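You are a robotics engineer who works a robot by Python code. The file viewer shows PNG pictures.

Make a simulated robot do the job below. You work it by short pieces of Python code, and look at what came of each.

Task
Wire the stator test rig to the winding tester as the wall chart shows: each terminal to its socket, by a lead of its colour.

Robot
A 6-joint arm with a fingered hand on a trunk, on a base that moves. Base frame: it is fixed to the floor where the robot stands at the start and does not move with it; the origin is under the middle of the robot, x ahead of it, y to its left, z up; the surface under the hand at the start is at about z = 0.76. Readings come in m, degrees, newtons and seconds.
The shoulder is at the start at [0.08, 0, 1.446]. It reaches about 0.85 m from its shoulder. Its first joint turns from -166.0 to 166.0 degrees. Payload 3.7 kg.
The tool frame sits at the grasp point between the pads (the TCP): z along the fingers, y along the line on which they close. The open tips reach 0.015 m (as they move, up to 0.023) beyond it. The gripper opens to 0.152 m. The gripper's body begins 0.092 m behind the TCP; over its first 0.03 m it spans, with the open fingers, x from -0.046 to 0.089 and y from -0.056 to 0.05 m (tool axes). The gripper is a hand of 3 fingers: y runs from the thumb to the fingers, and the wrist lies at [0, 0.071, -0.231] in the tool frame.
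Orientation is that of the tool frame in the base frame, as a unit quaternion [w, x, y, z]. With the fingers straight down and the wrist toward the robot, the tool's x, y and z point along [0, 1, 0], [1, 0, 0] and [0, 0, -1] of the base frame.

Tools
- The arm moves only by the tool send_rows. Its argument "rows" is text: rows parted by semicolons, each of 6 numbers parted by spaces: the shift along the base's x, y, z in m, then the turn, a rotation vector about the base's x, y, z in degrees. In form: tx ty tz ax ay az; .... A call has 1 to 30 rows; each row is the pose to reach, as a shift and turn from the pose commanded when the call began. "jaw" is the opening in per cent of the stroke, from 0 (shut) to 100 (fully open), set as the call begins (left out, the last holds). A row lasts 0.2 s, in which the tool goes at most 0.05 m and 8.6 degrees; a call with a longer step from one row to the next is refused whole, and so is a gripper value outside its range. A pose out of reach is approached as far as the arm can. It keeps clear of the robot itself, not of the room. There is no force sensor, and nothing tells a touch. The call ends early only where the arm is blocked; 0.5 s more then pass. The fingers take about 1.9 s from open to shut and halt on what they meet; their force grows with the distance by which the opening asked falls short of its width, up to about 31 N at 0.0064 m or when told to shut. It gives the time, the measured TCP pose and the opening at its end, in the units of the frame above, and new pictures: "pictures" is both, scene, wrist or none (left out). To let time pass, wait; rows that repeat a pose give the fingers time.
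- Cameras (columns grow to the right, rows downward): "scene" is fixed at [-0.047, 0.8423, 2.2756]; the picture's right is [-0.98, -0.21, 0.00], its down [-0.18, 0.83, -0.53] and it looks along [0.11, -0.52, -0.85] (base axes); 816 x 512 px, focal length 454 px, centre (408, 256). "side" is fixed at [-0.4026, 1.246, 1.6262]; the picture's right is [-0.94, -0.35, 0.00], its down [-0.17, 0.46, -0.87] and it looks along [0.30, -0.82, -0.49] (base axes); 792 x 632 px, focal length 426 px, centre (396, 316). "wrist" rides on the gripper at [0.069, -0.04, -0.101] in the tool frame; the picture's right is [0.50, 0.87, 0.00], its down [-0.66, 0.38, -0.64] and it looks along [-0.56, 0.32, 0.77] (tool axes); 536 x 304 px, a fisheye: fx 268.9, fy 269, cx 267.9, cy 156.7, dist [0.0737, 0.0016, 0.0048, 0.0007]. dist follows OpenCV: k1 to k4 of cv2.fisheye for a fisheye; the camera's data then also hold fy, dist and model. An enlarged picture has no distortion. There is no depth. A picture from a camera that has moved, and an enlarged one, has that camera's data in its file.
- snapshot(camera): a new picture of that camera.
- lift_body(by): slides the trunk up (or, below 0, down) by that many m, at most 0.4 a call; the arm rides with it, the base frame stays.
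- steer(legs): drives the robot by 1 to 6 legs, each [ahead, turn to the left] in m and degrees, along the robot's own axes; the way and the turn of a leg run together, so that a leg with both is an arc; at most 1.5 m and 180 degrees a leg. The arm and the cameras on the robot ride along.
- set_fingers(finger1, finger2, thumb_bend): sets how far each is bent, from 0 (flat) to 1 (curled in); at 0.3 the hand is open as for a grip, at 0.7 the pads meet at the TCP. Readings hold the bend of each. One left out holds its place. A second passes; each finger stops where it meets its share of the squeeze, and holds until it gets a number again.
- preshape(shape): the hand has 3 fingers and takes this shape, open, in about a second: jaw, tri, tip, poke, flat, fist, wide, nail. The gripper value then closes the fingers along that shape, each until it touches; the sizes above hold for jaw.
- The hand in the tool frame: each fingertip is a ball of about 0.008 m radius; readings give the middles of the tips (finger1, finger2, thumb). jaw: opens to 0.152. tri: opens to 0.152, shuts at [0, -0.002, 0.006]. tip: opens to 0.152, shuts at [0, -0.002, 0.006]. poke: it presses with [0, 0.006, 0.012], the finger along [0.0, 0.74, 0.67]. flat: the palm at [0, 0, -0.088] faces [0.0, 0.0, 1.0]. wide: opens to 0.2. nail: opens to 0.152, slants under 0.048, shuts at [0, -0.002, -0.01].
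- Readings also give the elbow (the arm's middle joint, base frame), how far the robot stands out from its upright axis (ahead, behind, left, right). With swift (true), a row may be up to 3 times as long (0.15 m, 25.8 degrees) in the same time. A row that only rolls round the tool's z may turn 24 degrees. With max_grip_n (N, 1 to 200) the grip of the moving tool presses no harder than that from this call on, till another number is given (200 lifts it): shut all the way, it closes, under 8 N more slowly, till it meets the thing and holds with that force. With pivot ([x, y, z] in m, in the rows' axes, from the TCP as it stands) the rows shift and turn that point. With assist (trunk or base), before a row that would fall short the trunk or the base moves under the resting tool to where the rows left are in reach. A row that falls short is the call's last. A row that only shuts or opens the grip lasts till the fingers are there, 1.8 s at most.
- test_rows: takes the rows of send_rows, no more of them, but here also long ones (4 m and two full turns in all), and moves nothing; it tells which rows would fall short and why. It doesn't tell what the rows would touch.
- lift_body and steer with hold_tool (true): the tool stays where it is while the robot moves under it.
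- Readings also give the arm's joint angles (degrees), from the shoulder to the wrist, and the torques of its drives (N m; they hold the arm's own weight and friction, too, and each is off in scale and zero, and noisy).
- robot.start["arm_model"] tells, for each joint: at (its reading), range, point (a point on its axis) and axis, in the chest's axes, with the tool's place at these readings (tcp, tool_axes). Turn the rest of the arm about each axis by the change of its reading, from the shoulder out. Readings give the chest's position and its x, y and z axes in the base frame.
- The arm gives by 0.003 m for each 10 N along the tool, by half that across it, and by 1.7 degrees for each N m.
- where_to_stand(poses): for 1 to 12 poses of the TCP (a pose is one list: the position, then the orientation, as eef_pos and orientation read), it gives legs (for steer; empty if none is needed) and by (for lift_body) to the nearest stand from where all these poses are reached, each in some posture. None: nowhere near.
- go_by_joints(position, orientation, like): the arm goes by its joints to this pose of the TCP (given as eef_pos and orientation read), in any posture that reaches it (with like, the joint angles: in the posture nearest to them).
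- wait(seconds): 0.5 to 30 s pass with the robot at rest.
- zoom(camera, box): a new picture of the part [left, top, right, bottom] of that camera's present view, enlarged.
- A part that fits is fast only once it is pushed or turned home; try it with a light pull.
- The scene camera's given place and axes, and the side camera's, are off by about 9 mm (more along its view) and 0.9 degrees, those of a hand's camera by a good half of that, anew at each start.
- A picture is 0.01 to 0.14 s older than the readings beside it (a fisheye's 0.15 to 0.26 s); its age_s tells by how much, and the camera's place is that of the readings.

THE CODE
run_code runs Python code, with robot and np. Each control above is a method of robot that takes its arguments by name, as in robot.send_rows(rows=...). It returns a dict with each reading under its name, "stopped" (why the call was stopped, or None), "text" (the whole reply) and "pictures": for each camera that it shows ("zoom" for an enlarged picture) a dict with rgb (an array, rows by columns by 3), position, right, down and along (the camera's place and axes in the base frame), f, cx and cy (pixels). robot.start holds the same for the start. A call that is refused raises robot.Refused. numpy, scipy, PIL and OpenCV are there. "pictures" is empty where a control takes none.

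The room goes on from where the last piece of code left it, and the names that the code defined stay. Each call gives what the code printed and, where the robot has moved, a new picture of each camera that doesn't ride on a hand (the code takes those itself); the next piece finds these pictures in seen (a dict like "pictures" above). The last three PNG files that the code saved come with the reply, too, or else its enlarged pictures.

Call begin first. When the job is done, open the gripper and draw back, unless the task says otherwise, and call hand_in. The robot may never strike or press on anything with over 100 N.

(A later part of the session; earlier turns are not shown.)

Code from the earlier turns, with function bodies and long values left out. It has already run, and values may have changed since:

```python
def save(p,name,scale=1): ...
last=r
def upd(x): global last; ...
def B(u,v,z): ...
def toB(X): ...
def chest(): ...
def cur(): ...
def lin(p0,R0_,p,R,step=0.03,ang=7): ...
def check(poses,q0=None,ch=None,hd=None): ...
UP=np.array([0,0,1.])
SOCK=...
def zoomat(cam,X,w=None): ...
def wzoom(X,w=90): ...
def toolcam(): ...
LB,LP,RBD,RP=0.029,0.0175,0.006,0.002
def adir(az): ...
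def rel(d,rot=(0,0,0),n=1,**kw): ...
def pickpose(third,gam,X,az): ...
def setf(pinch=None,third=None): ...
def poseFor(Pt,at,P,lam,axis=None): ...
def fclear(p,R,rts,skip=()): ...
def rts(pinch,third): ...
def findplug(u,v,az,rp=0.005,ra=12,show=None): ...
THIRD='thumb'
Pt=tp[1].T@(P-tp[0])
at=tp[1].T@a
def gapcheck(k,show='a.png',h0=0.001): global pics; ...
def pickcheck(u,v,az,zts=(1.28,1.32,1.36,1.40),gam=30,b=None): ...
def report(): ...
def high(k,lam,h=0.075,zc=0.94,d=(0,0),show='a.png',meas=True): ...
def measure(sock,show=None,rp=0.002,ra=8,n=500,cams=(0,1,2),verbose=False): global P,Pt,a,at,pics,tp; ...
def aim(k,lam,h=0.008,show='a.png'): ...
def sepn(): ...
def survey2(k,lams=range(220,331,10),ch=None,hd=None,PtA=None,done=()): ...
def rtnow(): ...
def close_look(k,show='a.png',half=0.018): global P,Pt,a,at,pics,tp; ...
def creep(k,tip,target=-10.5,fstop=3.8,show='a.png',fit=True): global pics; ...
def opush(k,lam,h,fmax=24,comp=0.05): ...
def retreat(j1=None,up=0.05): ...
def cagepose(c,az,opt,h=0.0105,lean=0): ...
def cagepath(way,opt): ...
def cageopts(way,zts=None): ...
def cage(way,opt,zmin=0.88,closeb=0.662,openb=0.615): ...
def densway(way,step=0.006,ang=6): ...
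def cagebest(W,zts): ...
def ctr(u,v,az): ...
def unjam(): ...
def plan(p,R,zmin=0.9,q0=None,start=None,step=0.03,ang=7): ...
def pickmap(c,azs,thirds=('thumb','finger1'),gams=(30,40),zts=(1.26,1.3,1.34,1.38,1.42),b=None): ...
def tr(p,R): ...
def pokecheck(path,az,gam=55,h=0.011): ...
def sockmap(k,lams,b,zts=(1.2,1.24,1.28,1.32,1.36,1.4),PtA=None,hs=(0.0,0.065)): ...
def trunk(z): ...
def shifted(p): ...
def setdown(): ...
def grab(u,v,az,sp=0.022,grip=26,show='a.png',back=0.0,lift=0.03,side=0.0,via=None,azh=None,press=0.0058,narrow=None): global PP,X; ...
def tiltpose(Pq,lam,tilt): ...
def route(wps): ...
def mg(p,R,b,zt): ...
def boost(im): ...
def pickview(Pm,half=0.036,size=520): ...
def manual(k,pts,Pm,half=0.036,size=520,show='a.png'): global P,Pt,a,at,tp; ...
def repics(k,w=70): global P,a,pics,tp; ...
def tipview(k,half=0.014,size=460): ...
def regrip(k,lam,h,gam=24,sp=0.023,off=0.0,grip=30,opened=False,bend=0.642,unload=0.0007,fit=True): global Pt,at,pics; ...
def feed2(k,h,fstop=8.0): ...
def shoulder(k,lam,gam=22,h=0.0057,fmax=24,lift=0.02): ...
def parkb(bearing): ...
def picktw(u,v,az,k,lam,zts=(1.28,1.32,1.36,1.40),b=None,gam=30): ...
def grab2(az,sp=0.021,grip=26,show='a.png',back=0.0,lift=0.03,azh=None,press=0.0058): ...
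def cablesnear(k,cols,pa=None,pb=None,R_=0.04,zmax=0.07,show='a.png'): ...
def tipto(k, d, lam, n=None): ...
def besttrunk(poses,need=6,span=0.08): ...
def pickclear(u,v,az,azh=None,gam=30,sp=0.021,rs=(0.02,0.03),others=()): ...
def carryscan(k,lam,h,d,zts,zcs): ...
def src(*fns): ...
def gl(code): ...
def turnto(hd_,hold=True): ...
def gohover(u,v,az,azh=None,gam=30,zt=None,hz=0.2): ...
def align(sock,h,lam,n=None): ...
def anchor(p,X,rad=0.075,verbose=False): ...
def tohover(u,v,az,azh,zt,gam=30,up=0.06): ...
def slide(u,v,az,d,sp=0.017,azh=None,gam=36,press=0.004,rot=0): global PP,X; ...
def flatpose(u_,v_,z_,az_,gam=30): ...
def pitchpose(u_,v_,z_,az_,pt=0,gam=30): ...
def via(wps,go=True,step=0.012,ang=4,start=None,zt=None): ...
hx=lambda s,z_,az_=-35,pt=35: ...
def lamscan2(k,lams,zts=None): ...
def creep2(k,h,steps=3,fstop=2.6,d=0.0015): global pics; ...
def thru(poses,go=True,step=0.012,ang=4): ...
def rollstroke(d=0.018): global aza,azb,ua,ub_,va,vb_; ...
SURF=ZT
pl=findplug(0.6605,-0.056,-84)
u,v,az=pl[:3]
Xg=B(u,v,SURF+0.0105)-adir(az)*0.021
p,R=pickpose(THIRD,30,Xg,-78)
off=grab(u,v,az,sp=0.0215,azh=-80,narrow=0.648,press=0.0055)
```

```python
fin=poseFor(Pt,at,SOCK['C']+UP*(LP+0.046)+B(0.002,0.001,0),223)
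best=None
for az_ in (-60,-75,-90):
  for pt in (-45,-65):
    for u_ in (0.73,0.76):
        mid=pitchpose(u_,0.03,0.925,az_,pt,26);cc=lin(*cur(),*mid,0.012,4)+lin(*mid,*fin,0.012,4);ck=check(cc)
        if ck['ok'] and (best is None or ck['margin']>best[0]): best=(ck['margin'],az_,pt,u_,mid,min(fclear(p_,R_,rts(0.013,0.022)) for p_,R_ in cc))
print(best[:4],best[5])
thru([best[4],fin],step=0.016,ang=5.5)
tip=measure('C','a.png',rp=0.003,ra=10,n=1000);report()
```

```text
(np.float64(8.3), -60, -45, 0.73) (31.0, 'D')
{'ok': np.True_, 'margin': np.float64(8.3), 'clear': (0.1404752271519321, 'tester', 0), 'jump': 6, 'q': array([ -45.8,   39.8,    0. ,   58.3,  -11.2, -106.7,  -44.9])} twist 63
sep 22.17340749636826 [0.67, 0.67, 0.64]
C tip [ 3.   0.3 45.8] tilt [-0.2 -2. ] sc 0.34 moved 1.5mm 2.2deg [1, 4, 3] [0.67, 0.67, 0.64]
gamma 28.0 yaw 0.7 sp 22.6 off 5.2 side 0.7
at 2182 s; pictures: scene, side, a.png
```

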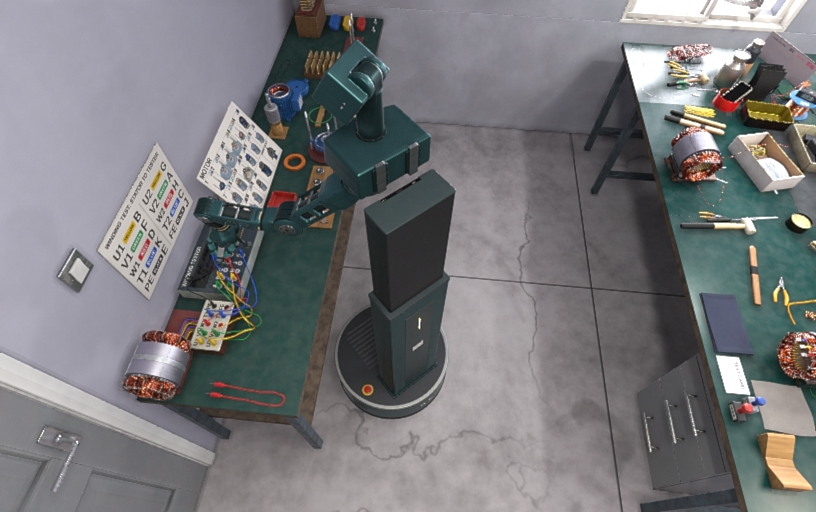

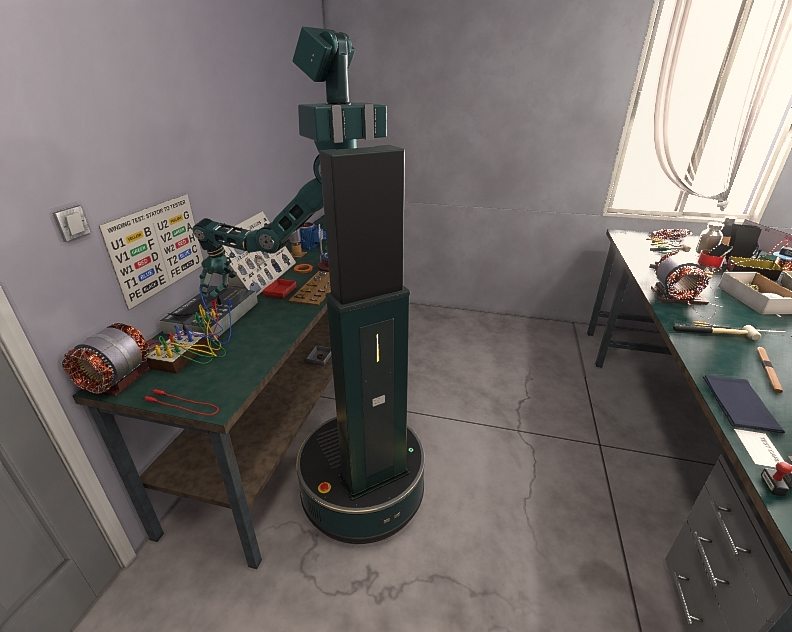

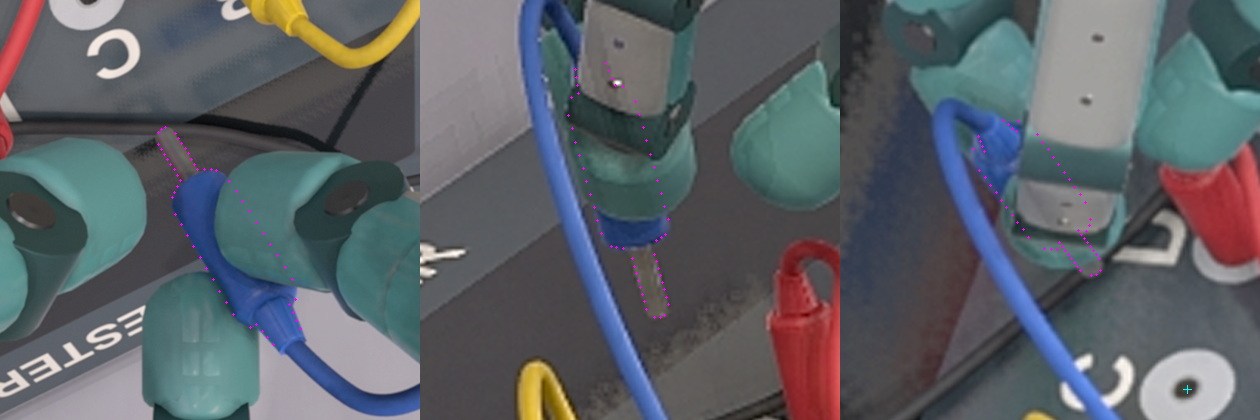

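```python
tipto('C',(1,0,12),223)
tip=measure('C',None,rp=0.002,ra=5,n=400)
tip=aim('C',223,h=0.006);report()
rel(-B(tip[0],tip[1],tip[2]-3)*0.001,n=1)
tip=close_look('C');print(sepn())
```

```text
tipto (1, 0, 12) (11.8, 'D')
C tip [ 0.8  0.  11.4] tilt [-0.5 -0.4] sc 0.37 moved 0.9mm 0.4deg [2, 5, 3] [0.67, 0.67, 0.64]
C tip [-0.6 -0.1  4.8] tilt [-4.4 -0.7] sc 0.40 moved 0.8mm 4.5deg [2, 4, 3] [0.67, 0.67, 0.64]
C tip [-1.8 -0.5  5.7] tilt [-4.1 -0.5] sc 0.35 moved 1.0mm 4.3deg [2, 4, 3] [0.67, 0.67, 0.64]
C tip [ 0.1 -0.1  7.8] tilt [4.4 0.2] sc 0.38 moved 1.1mm 4.4deg [2, 3, 3] [0.67, 0.67, 0.64]
C tip [2.5 0.1 4.6] tilt [2.2 0.1] sc 0.36 moved 1.7mm 2.4deg [2, 4, 3] [0.67, 0.67, 0.64]
gamma 30.2 yaw 1.8 sp 23.1 off 5.8 side -1.3
C close tip [-0.2 -0.3  3.4] tilt [ 1.7 -0.2] sc 0.32
22.17340749636826
at 2191 s; pictures: scene, side, a.png
```

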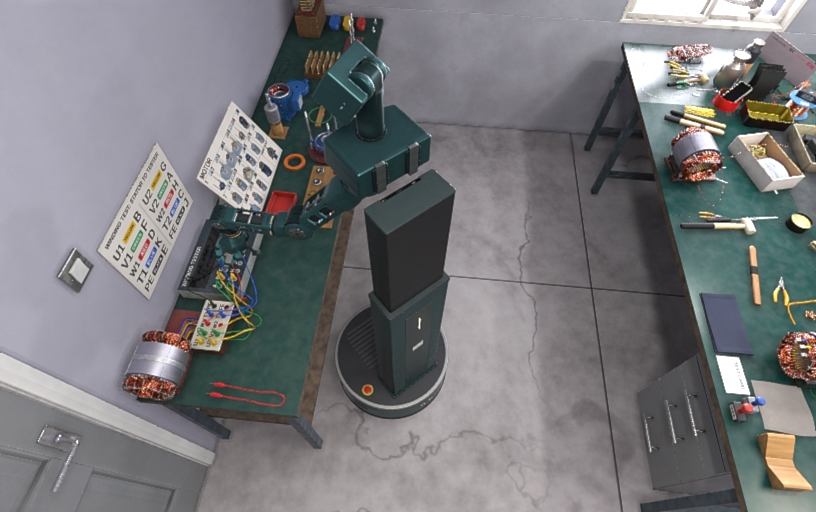

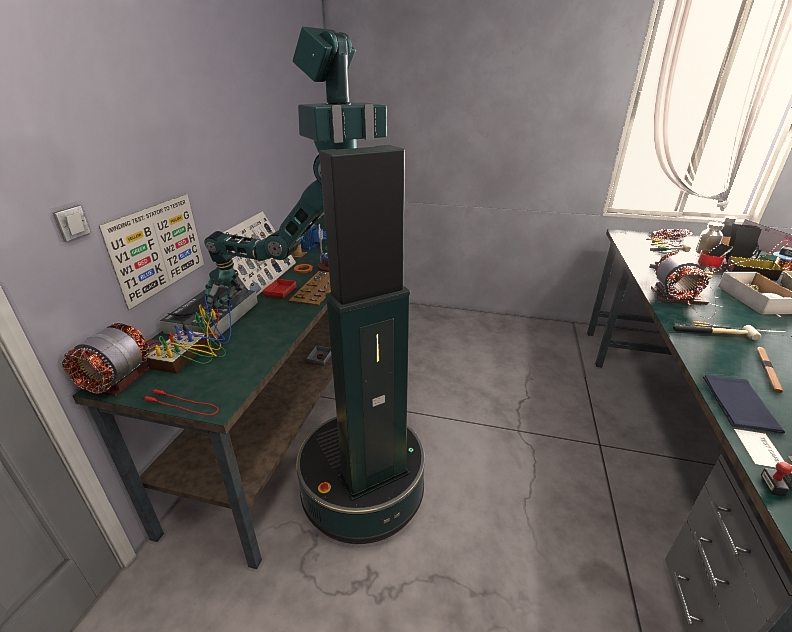

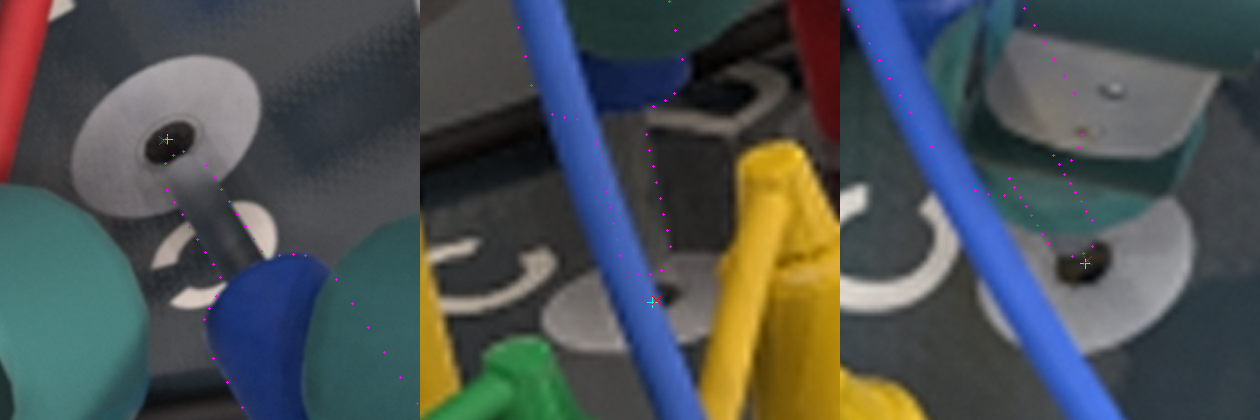

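```python
tipT=Pt+at*LP
g_=np.radians(28.3);y_=np.radians(0.7)
at=np.array([y_,-np.sin(g_),np.cos(g_)]);at/=np.linalg.norm(at);Pt=tipT-at*LP
print('tilt now',np.degrees(toB(toolcam()[1]@at)[:2]))
align('C',0.0035,223);repics('C');tipview('C')
```

```text
tilt now [4.3501 0.5565]
predicted [-0.5  1.8  3.7]
at 2192 s; pictures: scene, side, a.png
```

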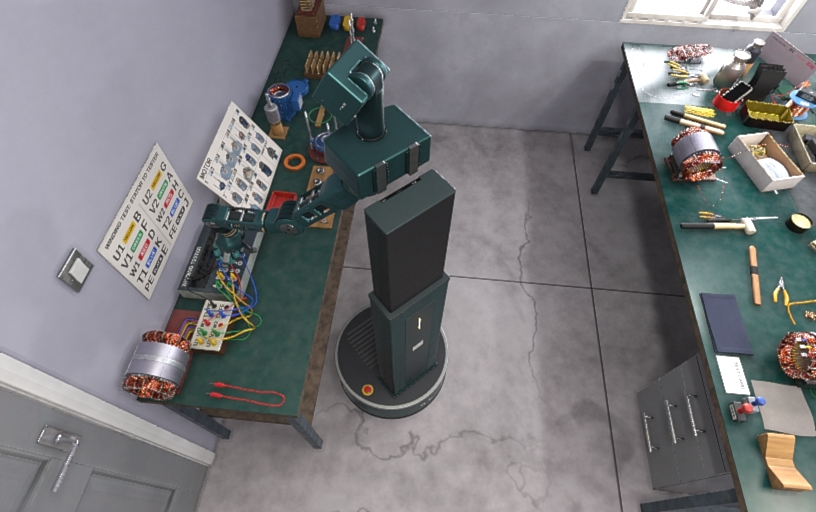

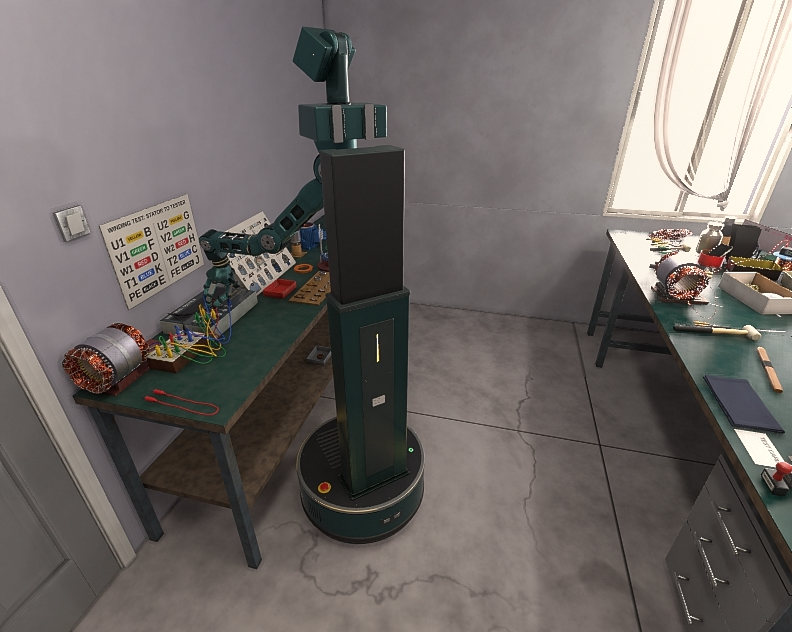

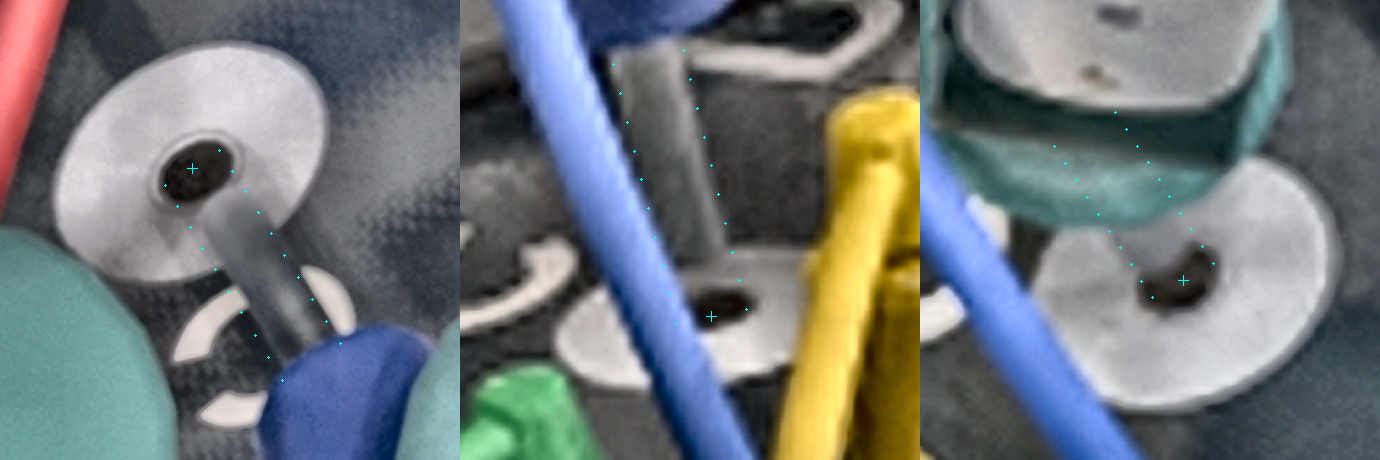

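```python
h=creep('C',np.array([0.2,0.2,3.5]),target=-5.5,fstop=3.0)
```

```text
creep ['-1.5/1.6N/21.0', '-3.0/0.4N/21.0', '-4.7/0.5N/21.0']
gap 13.4 [-4.  -1.3] 0.3
at 2195 s; pictures: scene, side, a.png
```

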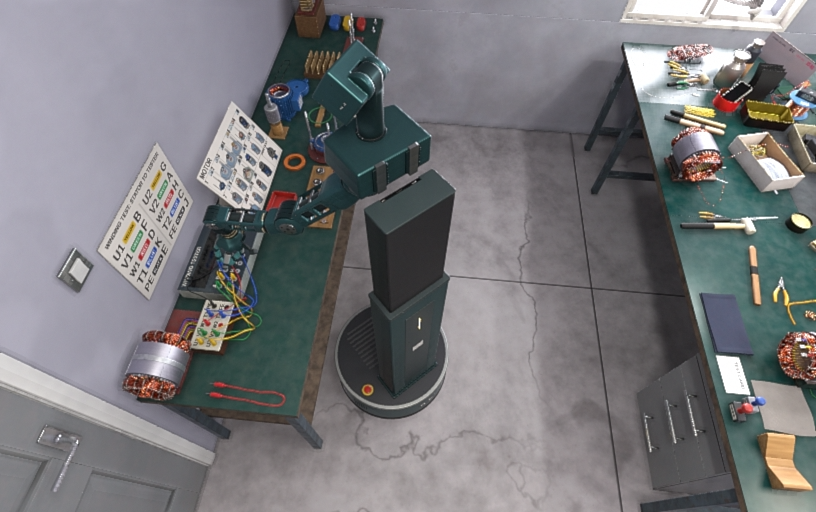

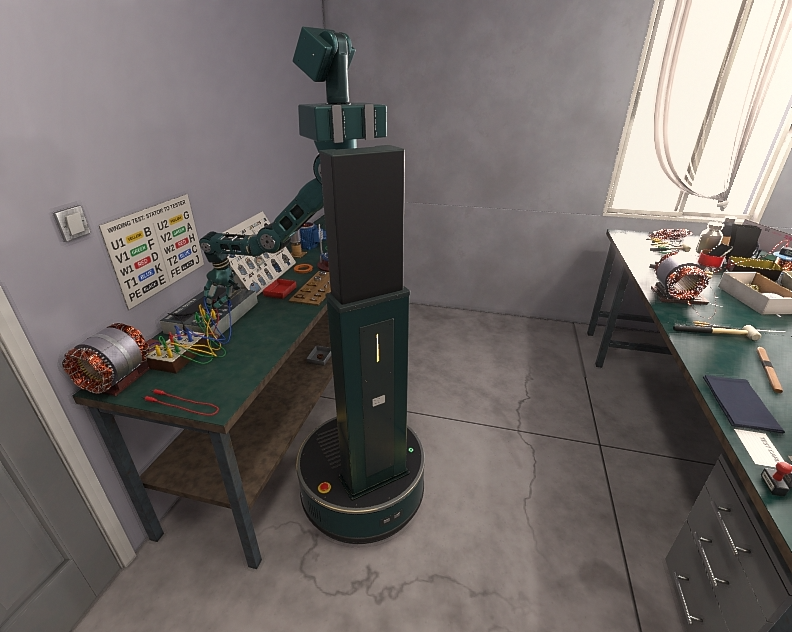

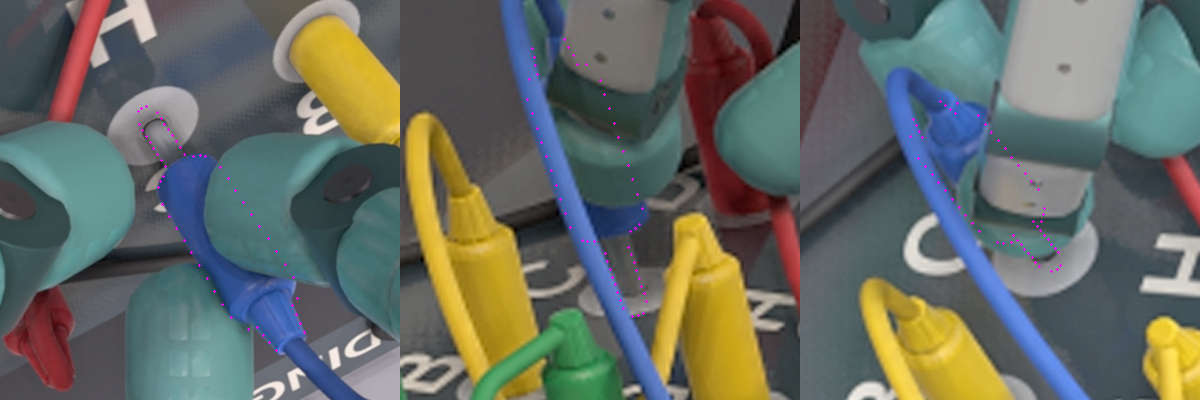

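```python
h=creep2('C',h,steps=1); print(h, sepn())
```

```text
['12.4/2.1N/21.0']
gap 13.4 [-4.2 -1.3] 0.29
0.013401008910012065 21.021417649625818
at 2197 s; pictures: scene, side, a.png
```

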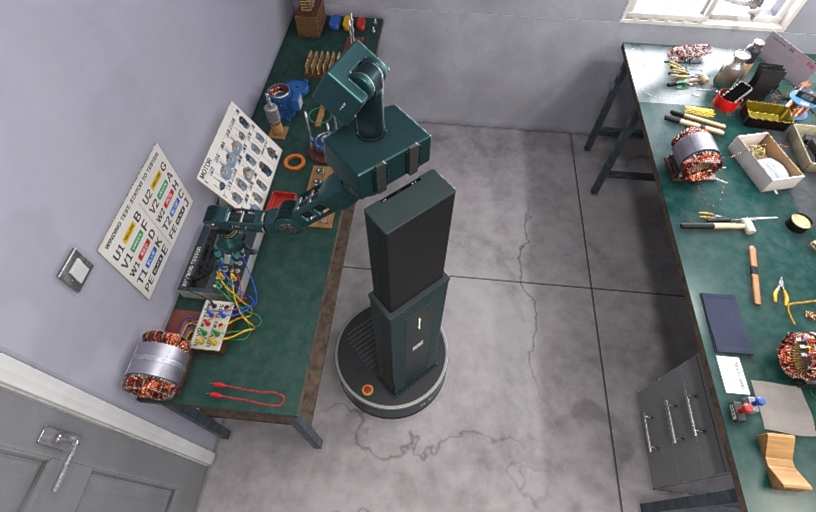

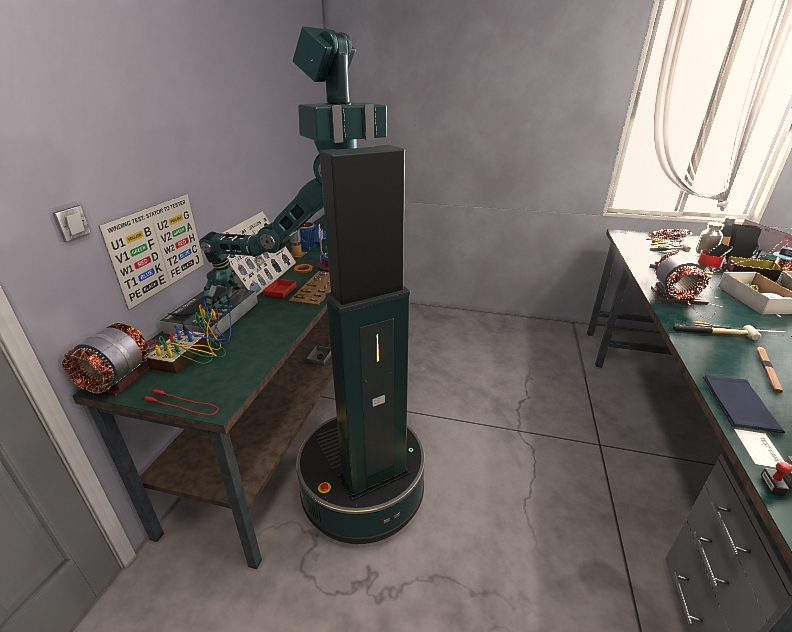

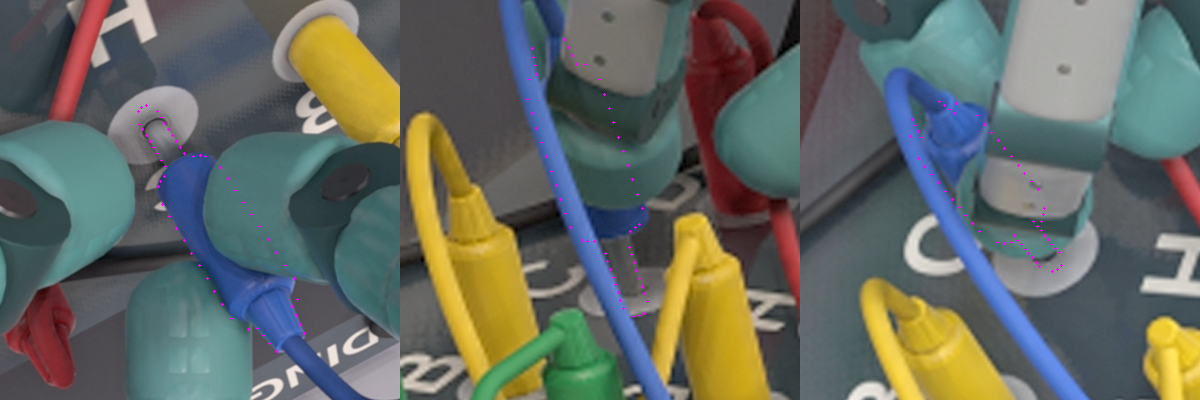

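```python
h=creep2('C',h,steps=1); print(h, sepn())
import dis
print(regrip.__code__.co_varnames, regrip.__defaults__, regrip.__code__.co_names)
```

```text
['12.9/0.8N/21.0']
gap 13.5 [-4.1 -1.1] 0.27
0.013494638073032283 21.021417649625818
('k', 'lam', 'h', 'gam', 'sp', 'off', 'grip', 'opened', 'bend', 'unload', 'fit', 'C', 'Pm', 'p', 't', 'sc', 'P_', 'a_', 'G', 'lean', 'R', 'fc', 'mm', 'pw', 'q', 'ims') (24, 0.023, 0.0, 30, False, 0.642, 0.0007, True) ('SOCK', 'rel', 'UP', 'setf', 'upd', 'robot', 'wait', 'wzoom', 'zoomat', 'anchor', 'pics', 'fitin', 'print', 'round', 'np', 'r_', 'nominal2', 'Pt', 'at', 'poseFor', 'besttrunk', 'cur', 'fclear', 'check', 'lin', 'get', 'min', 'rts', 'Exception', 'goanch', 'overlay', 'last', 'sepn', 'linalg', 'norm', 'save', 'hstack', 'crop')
at 2198 s; pictures: scene, side, a.png
```

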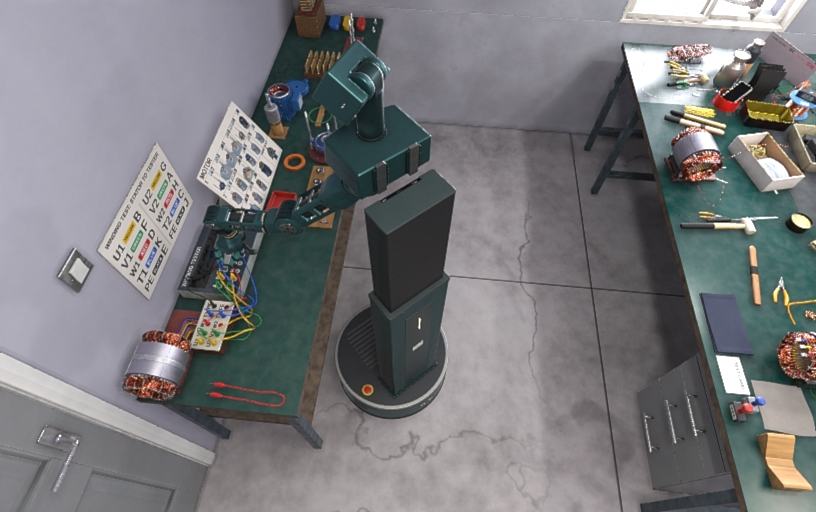

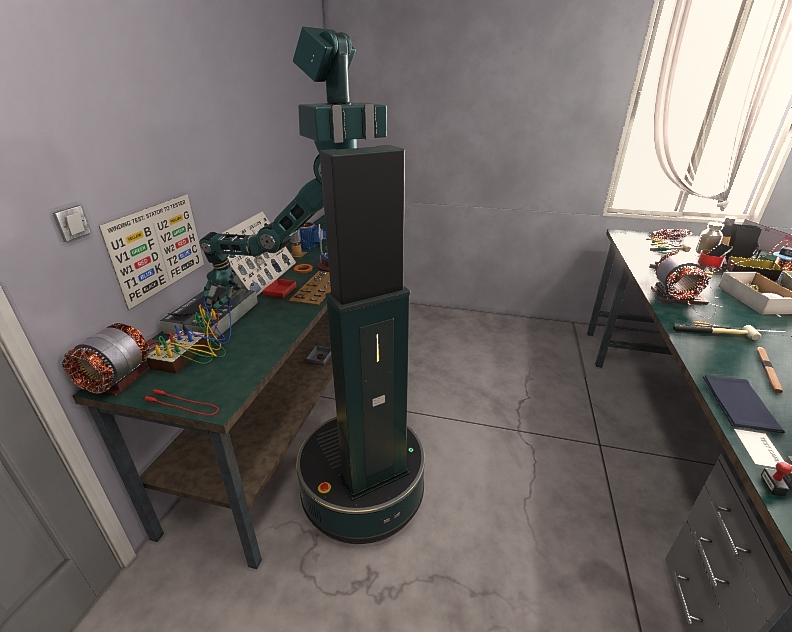

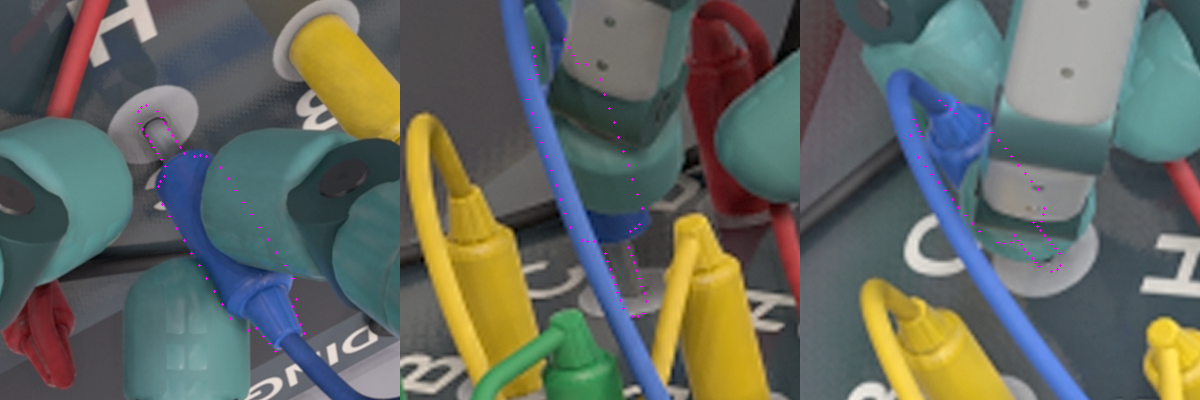

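```python
C=SOCK['C'];Pm=C+UP*0.03
p1=wzoom(Pm,200);p2=zoomat('side',Pm,70);p3=zoomat('scene',Pm,70)
import cv2
save(np.hstack([cv2.resize(p['rgb'],(int(p['rgb'].shape[1]*560/p['rgb'].shape[0]),560)) for p in [p1]]),'a.png')
save(np.hstack([cv2.resize(p['rgb'],(int(p['rgb'].shape[1]*560/p['rgb'].shape[0]),560)) for p in [p2,p3]]),'b.png')
print({k:last[k] for k in last if k not in ('pictures','text')})
```

```text
{'stopped': None, 't': 2197.9, 'eef_pos': [0.7674, 0.1296, 0.8582], 'orientation': [0.093, 0.34, 0.907, 0.23], 'gripper_width': 0.0119, 'shape': 'fingers', 'bend': [0.67, 0.67, 0.64], 'fingertips': [[0.0101, 0.0059, 0.0079], [-0.0109, 0.0068, 0.0082], [0.0012, -0.0189, 0.0066]], 'joint angles': [-44.4, 39.4, 0.0, 47.9, -8.5, -94.9, -44.5], 'joint torques': [0.73, 17.06, -0.07, 4.94, 0.07, 0.02, 0.06], 'elbow': [0.4723, 0.0758, 1.1426], 'trunk travel left (down, up)': [-0.744, 0.096], 'robot x, y, heading': [0.1701, 0.112, -39.8], 'stands out': [0.496, 0.268, 0.425, 0.304], 'chest position': [0.1673, 0.109, 1.3827], 'chest axes': [[0.7647, -0.6443, 0.0003], [0.6443, 0.7647, 0.0002], [-0.0003, 0.0, 1.0]]}
at 2198 s; pictures: a.png, b.png
```

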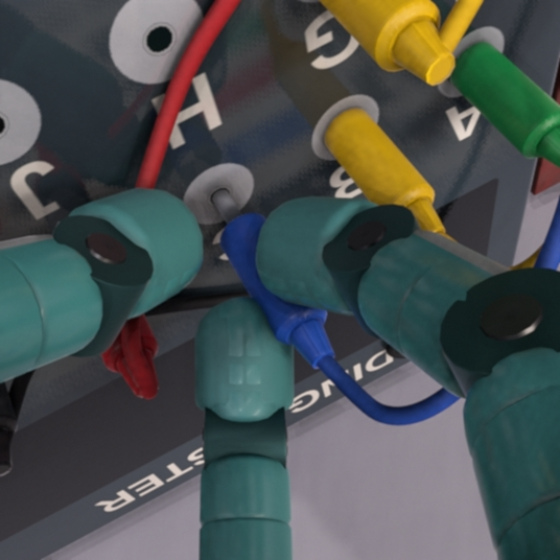

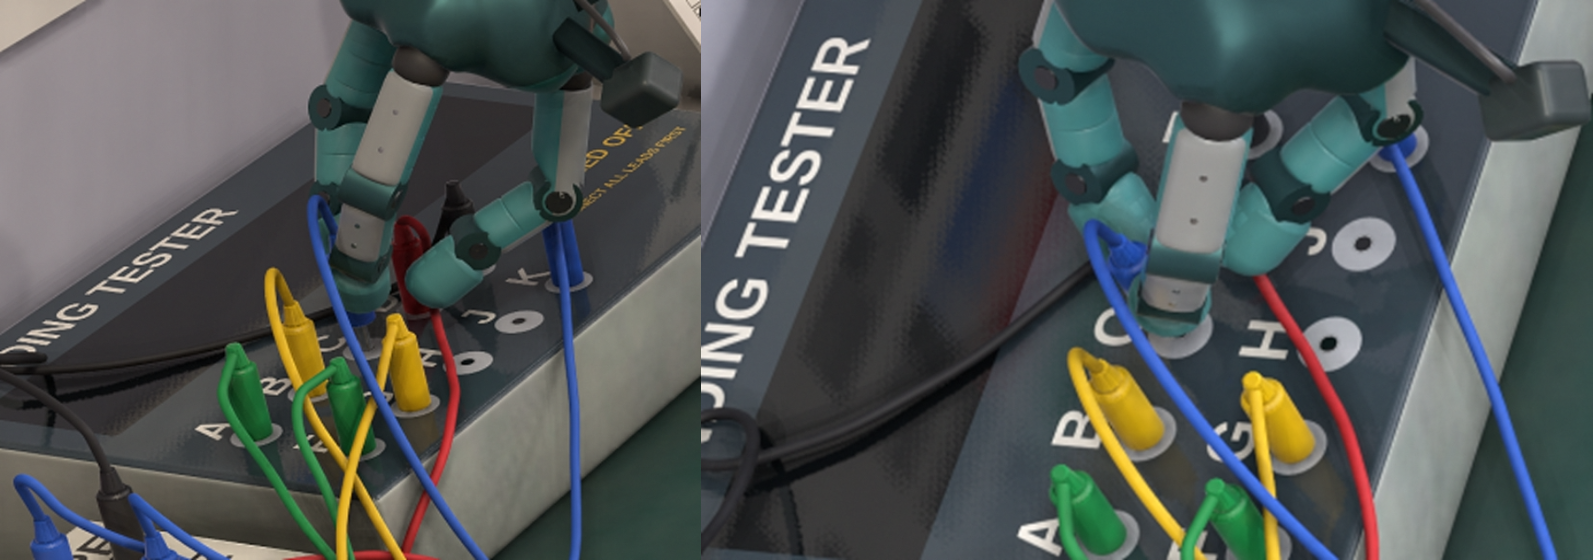

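```python
h=creep2('C',h,steps=2,fstop=3.0); print(h, sepn())
```

```text
['12.9/2.2N/21.0', '12.0/3.1N/21.0']
gap 10.5 [-4.7 -0.8] 0.29
0.010494221830051099 21.021417649625818
at 2200 s; pictures: scene, side, a.png
```

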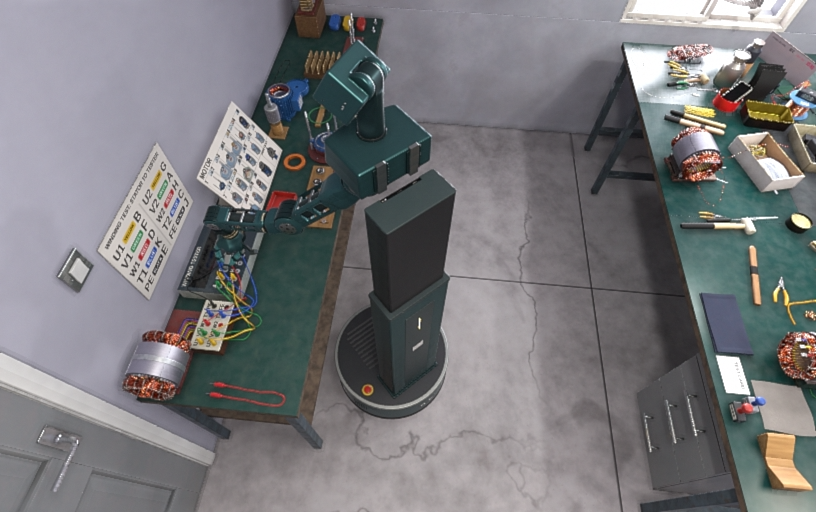

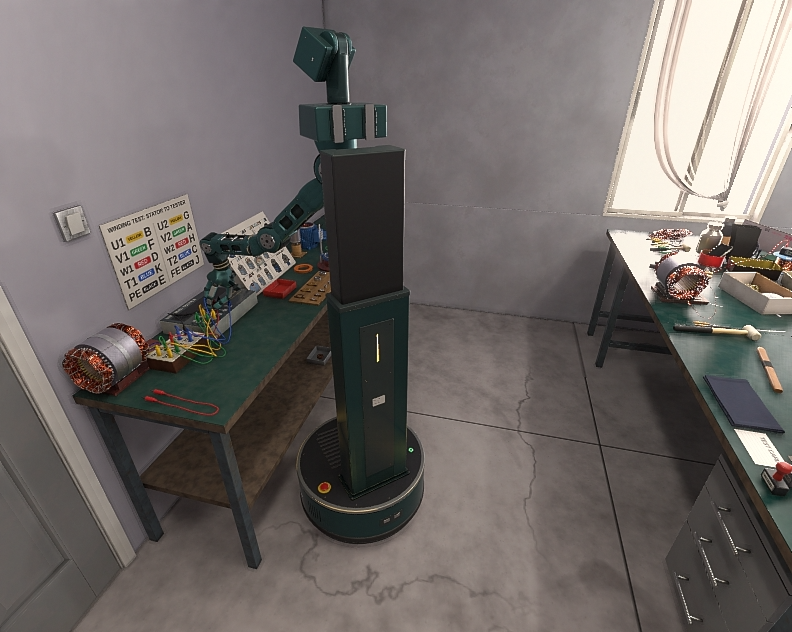

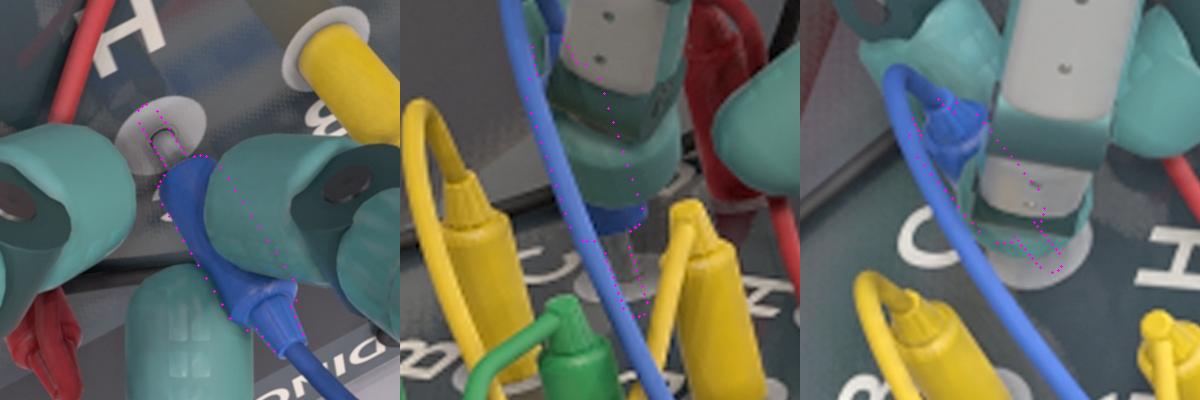

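```python
h=regrip('C',223,h,gam=26,sp=0.022); print(h, sepn())
```

```text
gap 10.4 [-4.3 -3.1] 0.32
trunk 1.356 [-44.4, 38.7, 0.0, 54.7, -8.6, -101.0, -45.4]
clear (1.8, 'B') (2.8, 'tester') 15.8
goanch [0.2 0.1 0.6] 1
[0.67, 0.67, 0.64] sep 22.5
0.010362589165352236 22.535971245988044
at 2209 s; pictures: scene, side, b.png
```

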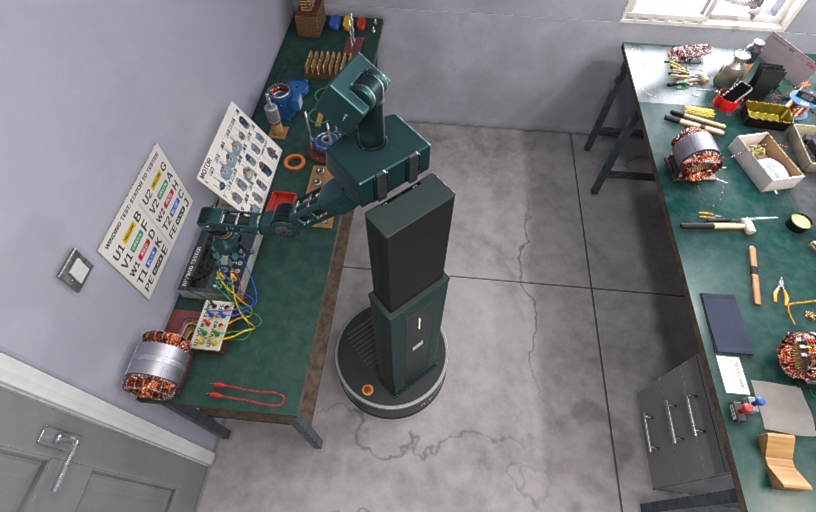

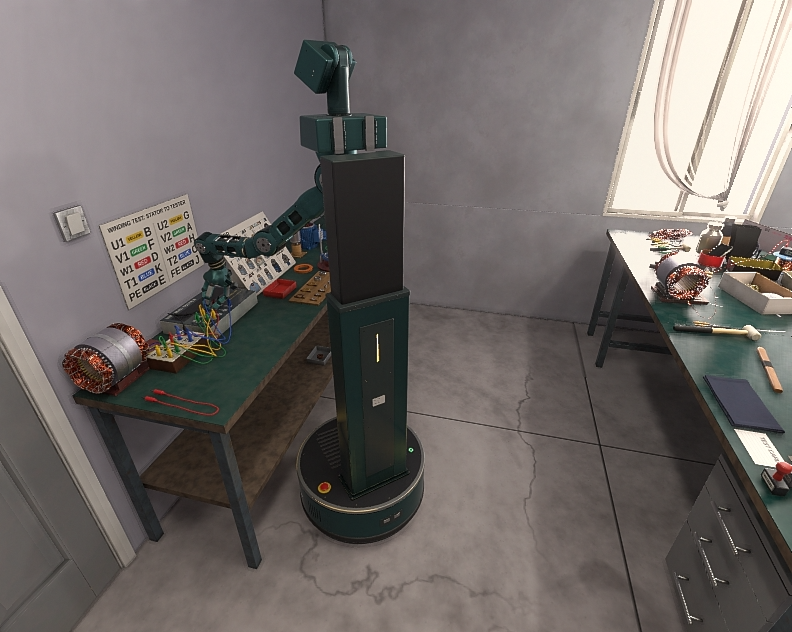

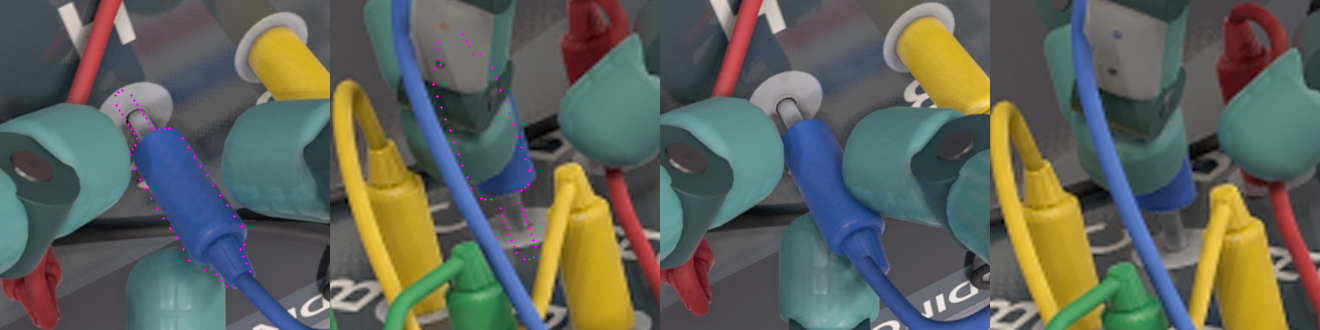

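```python
h=feed2('C',h); h=gapcheck('C',h0=h); print(h,sepn())
```

```text
feed ['-2.2/0.9N/22.5', '-4.2/3.8N/22.5', '-5.2/6.4N/22.5', '-5.5/8.3N/22.5']
C gap 7.0 [1.  2.1] 0.25
0.006995367271007045 22.535971245988044
at 2213 s; pictures: scene, side, a.png
```

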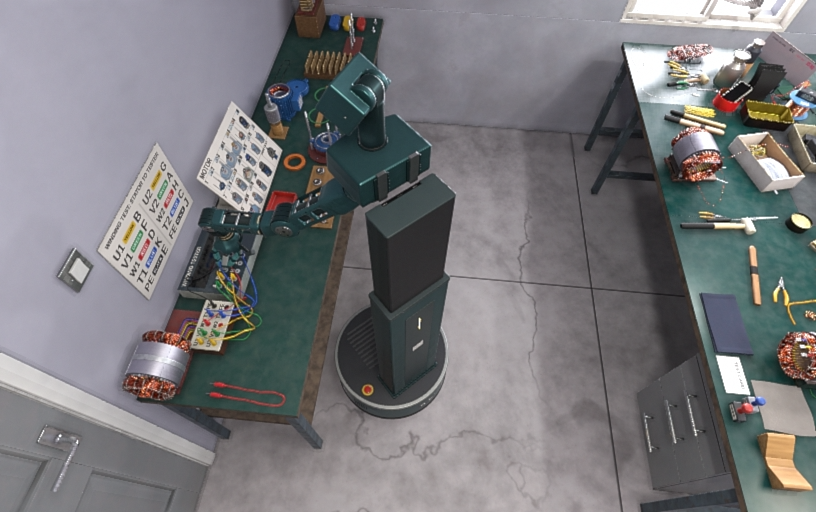

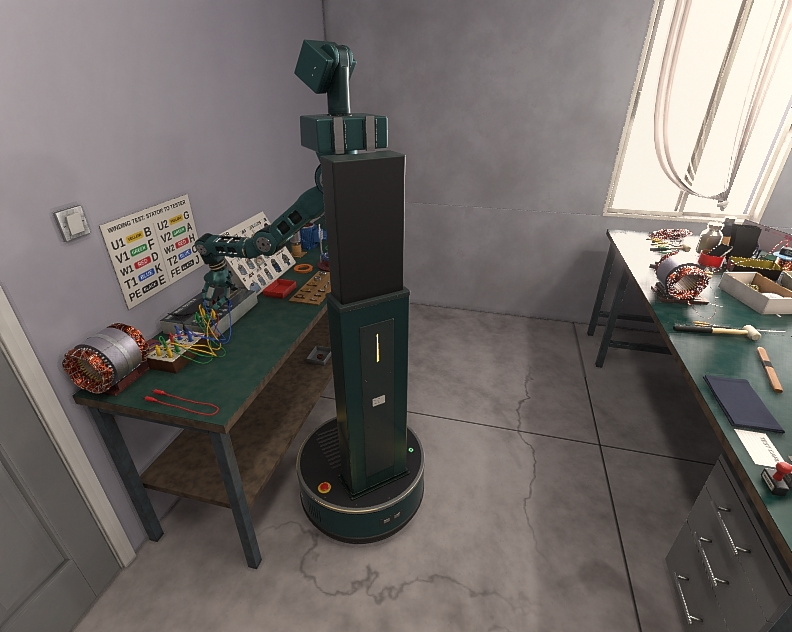

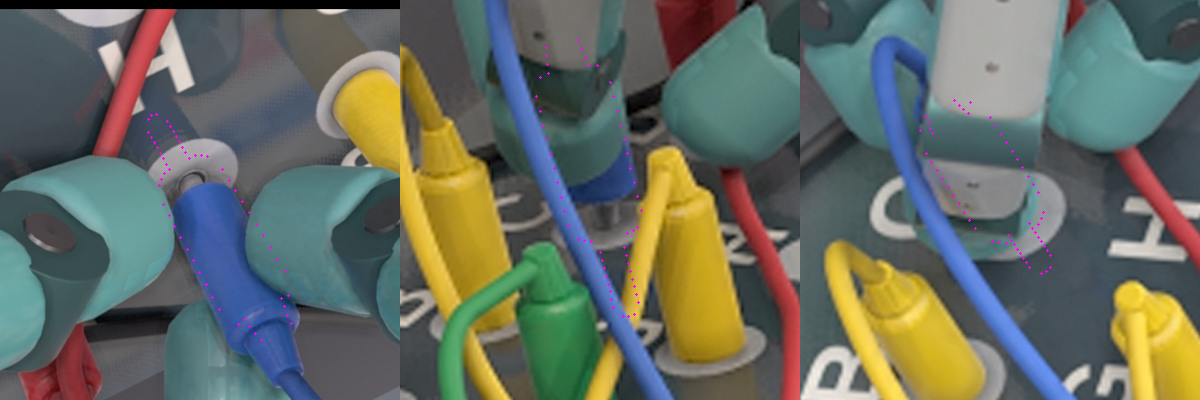

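```python
g=shoulder('C',223,h=0.0062); print(g)
```

```text
clear (6.0, 'B') (9.1, 'B') 12.7
goanch [ 0.1 -0.4  0.2] 3
[0.7, 0.71, 0.65] sep 13.4
3:9N/0.4/-0.1/14.4 6:14N/-1.6/0.0/12.7 9:15N/-3.1/0.6/13.8 12:14N/-6.5/1.5/14.0 15:19N/-7.9/1.0/14.0 18:25N/-7.1/2.7/14.3 21:29N/-6.7/0.9/14.3 24:36N/-7.4/1.6/14.0
drop 5.6, unloaded F 4.4 z -6.6 [[0.0056, 0.0043, 0.0061], [-0.0067, 0.0038, 0.005], [0.0, -0.0193, 0.0058]]
C gap 0.2 [ 1.  -0.3] 0.31
0.00023785336115744282
at 2234 s; pictures: scene, side, b.png, a.png
```

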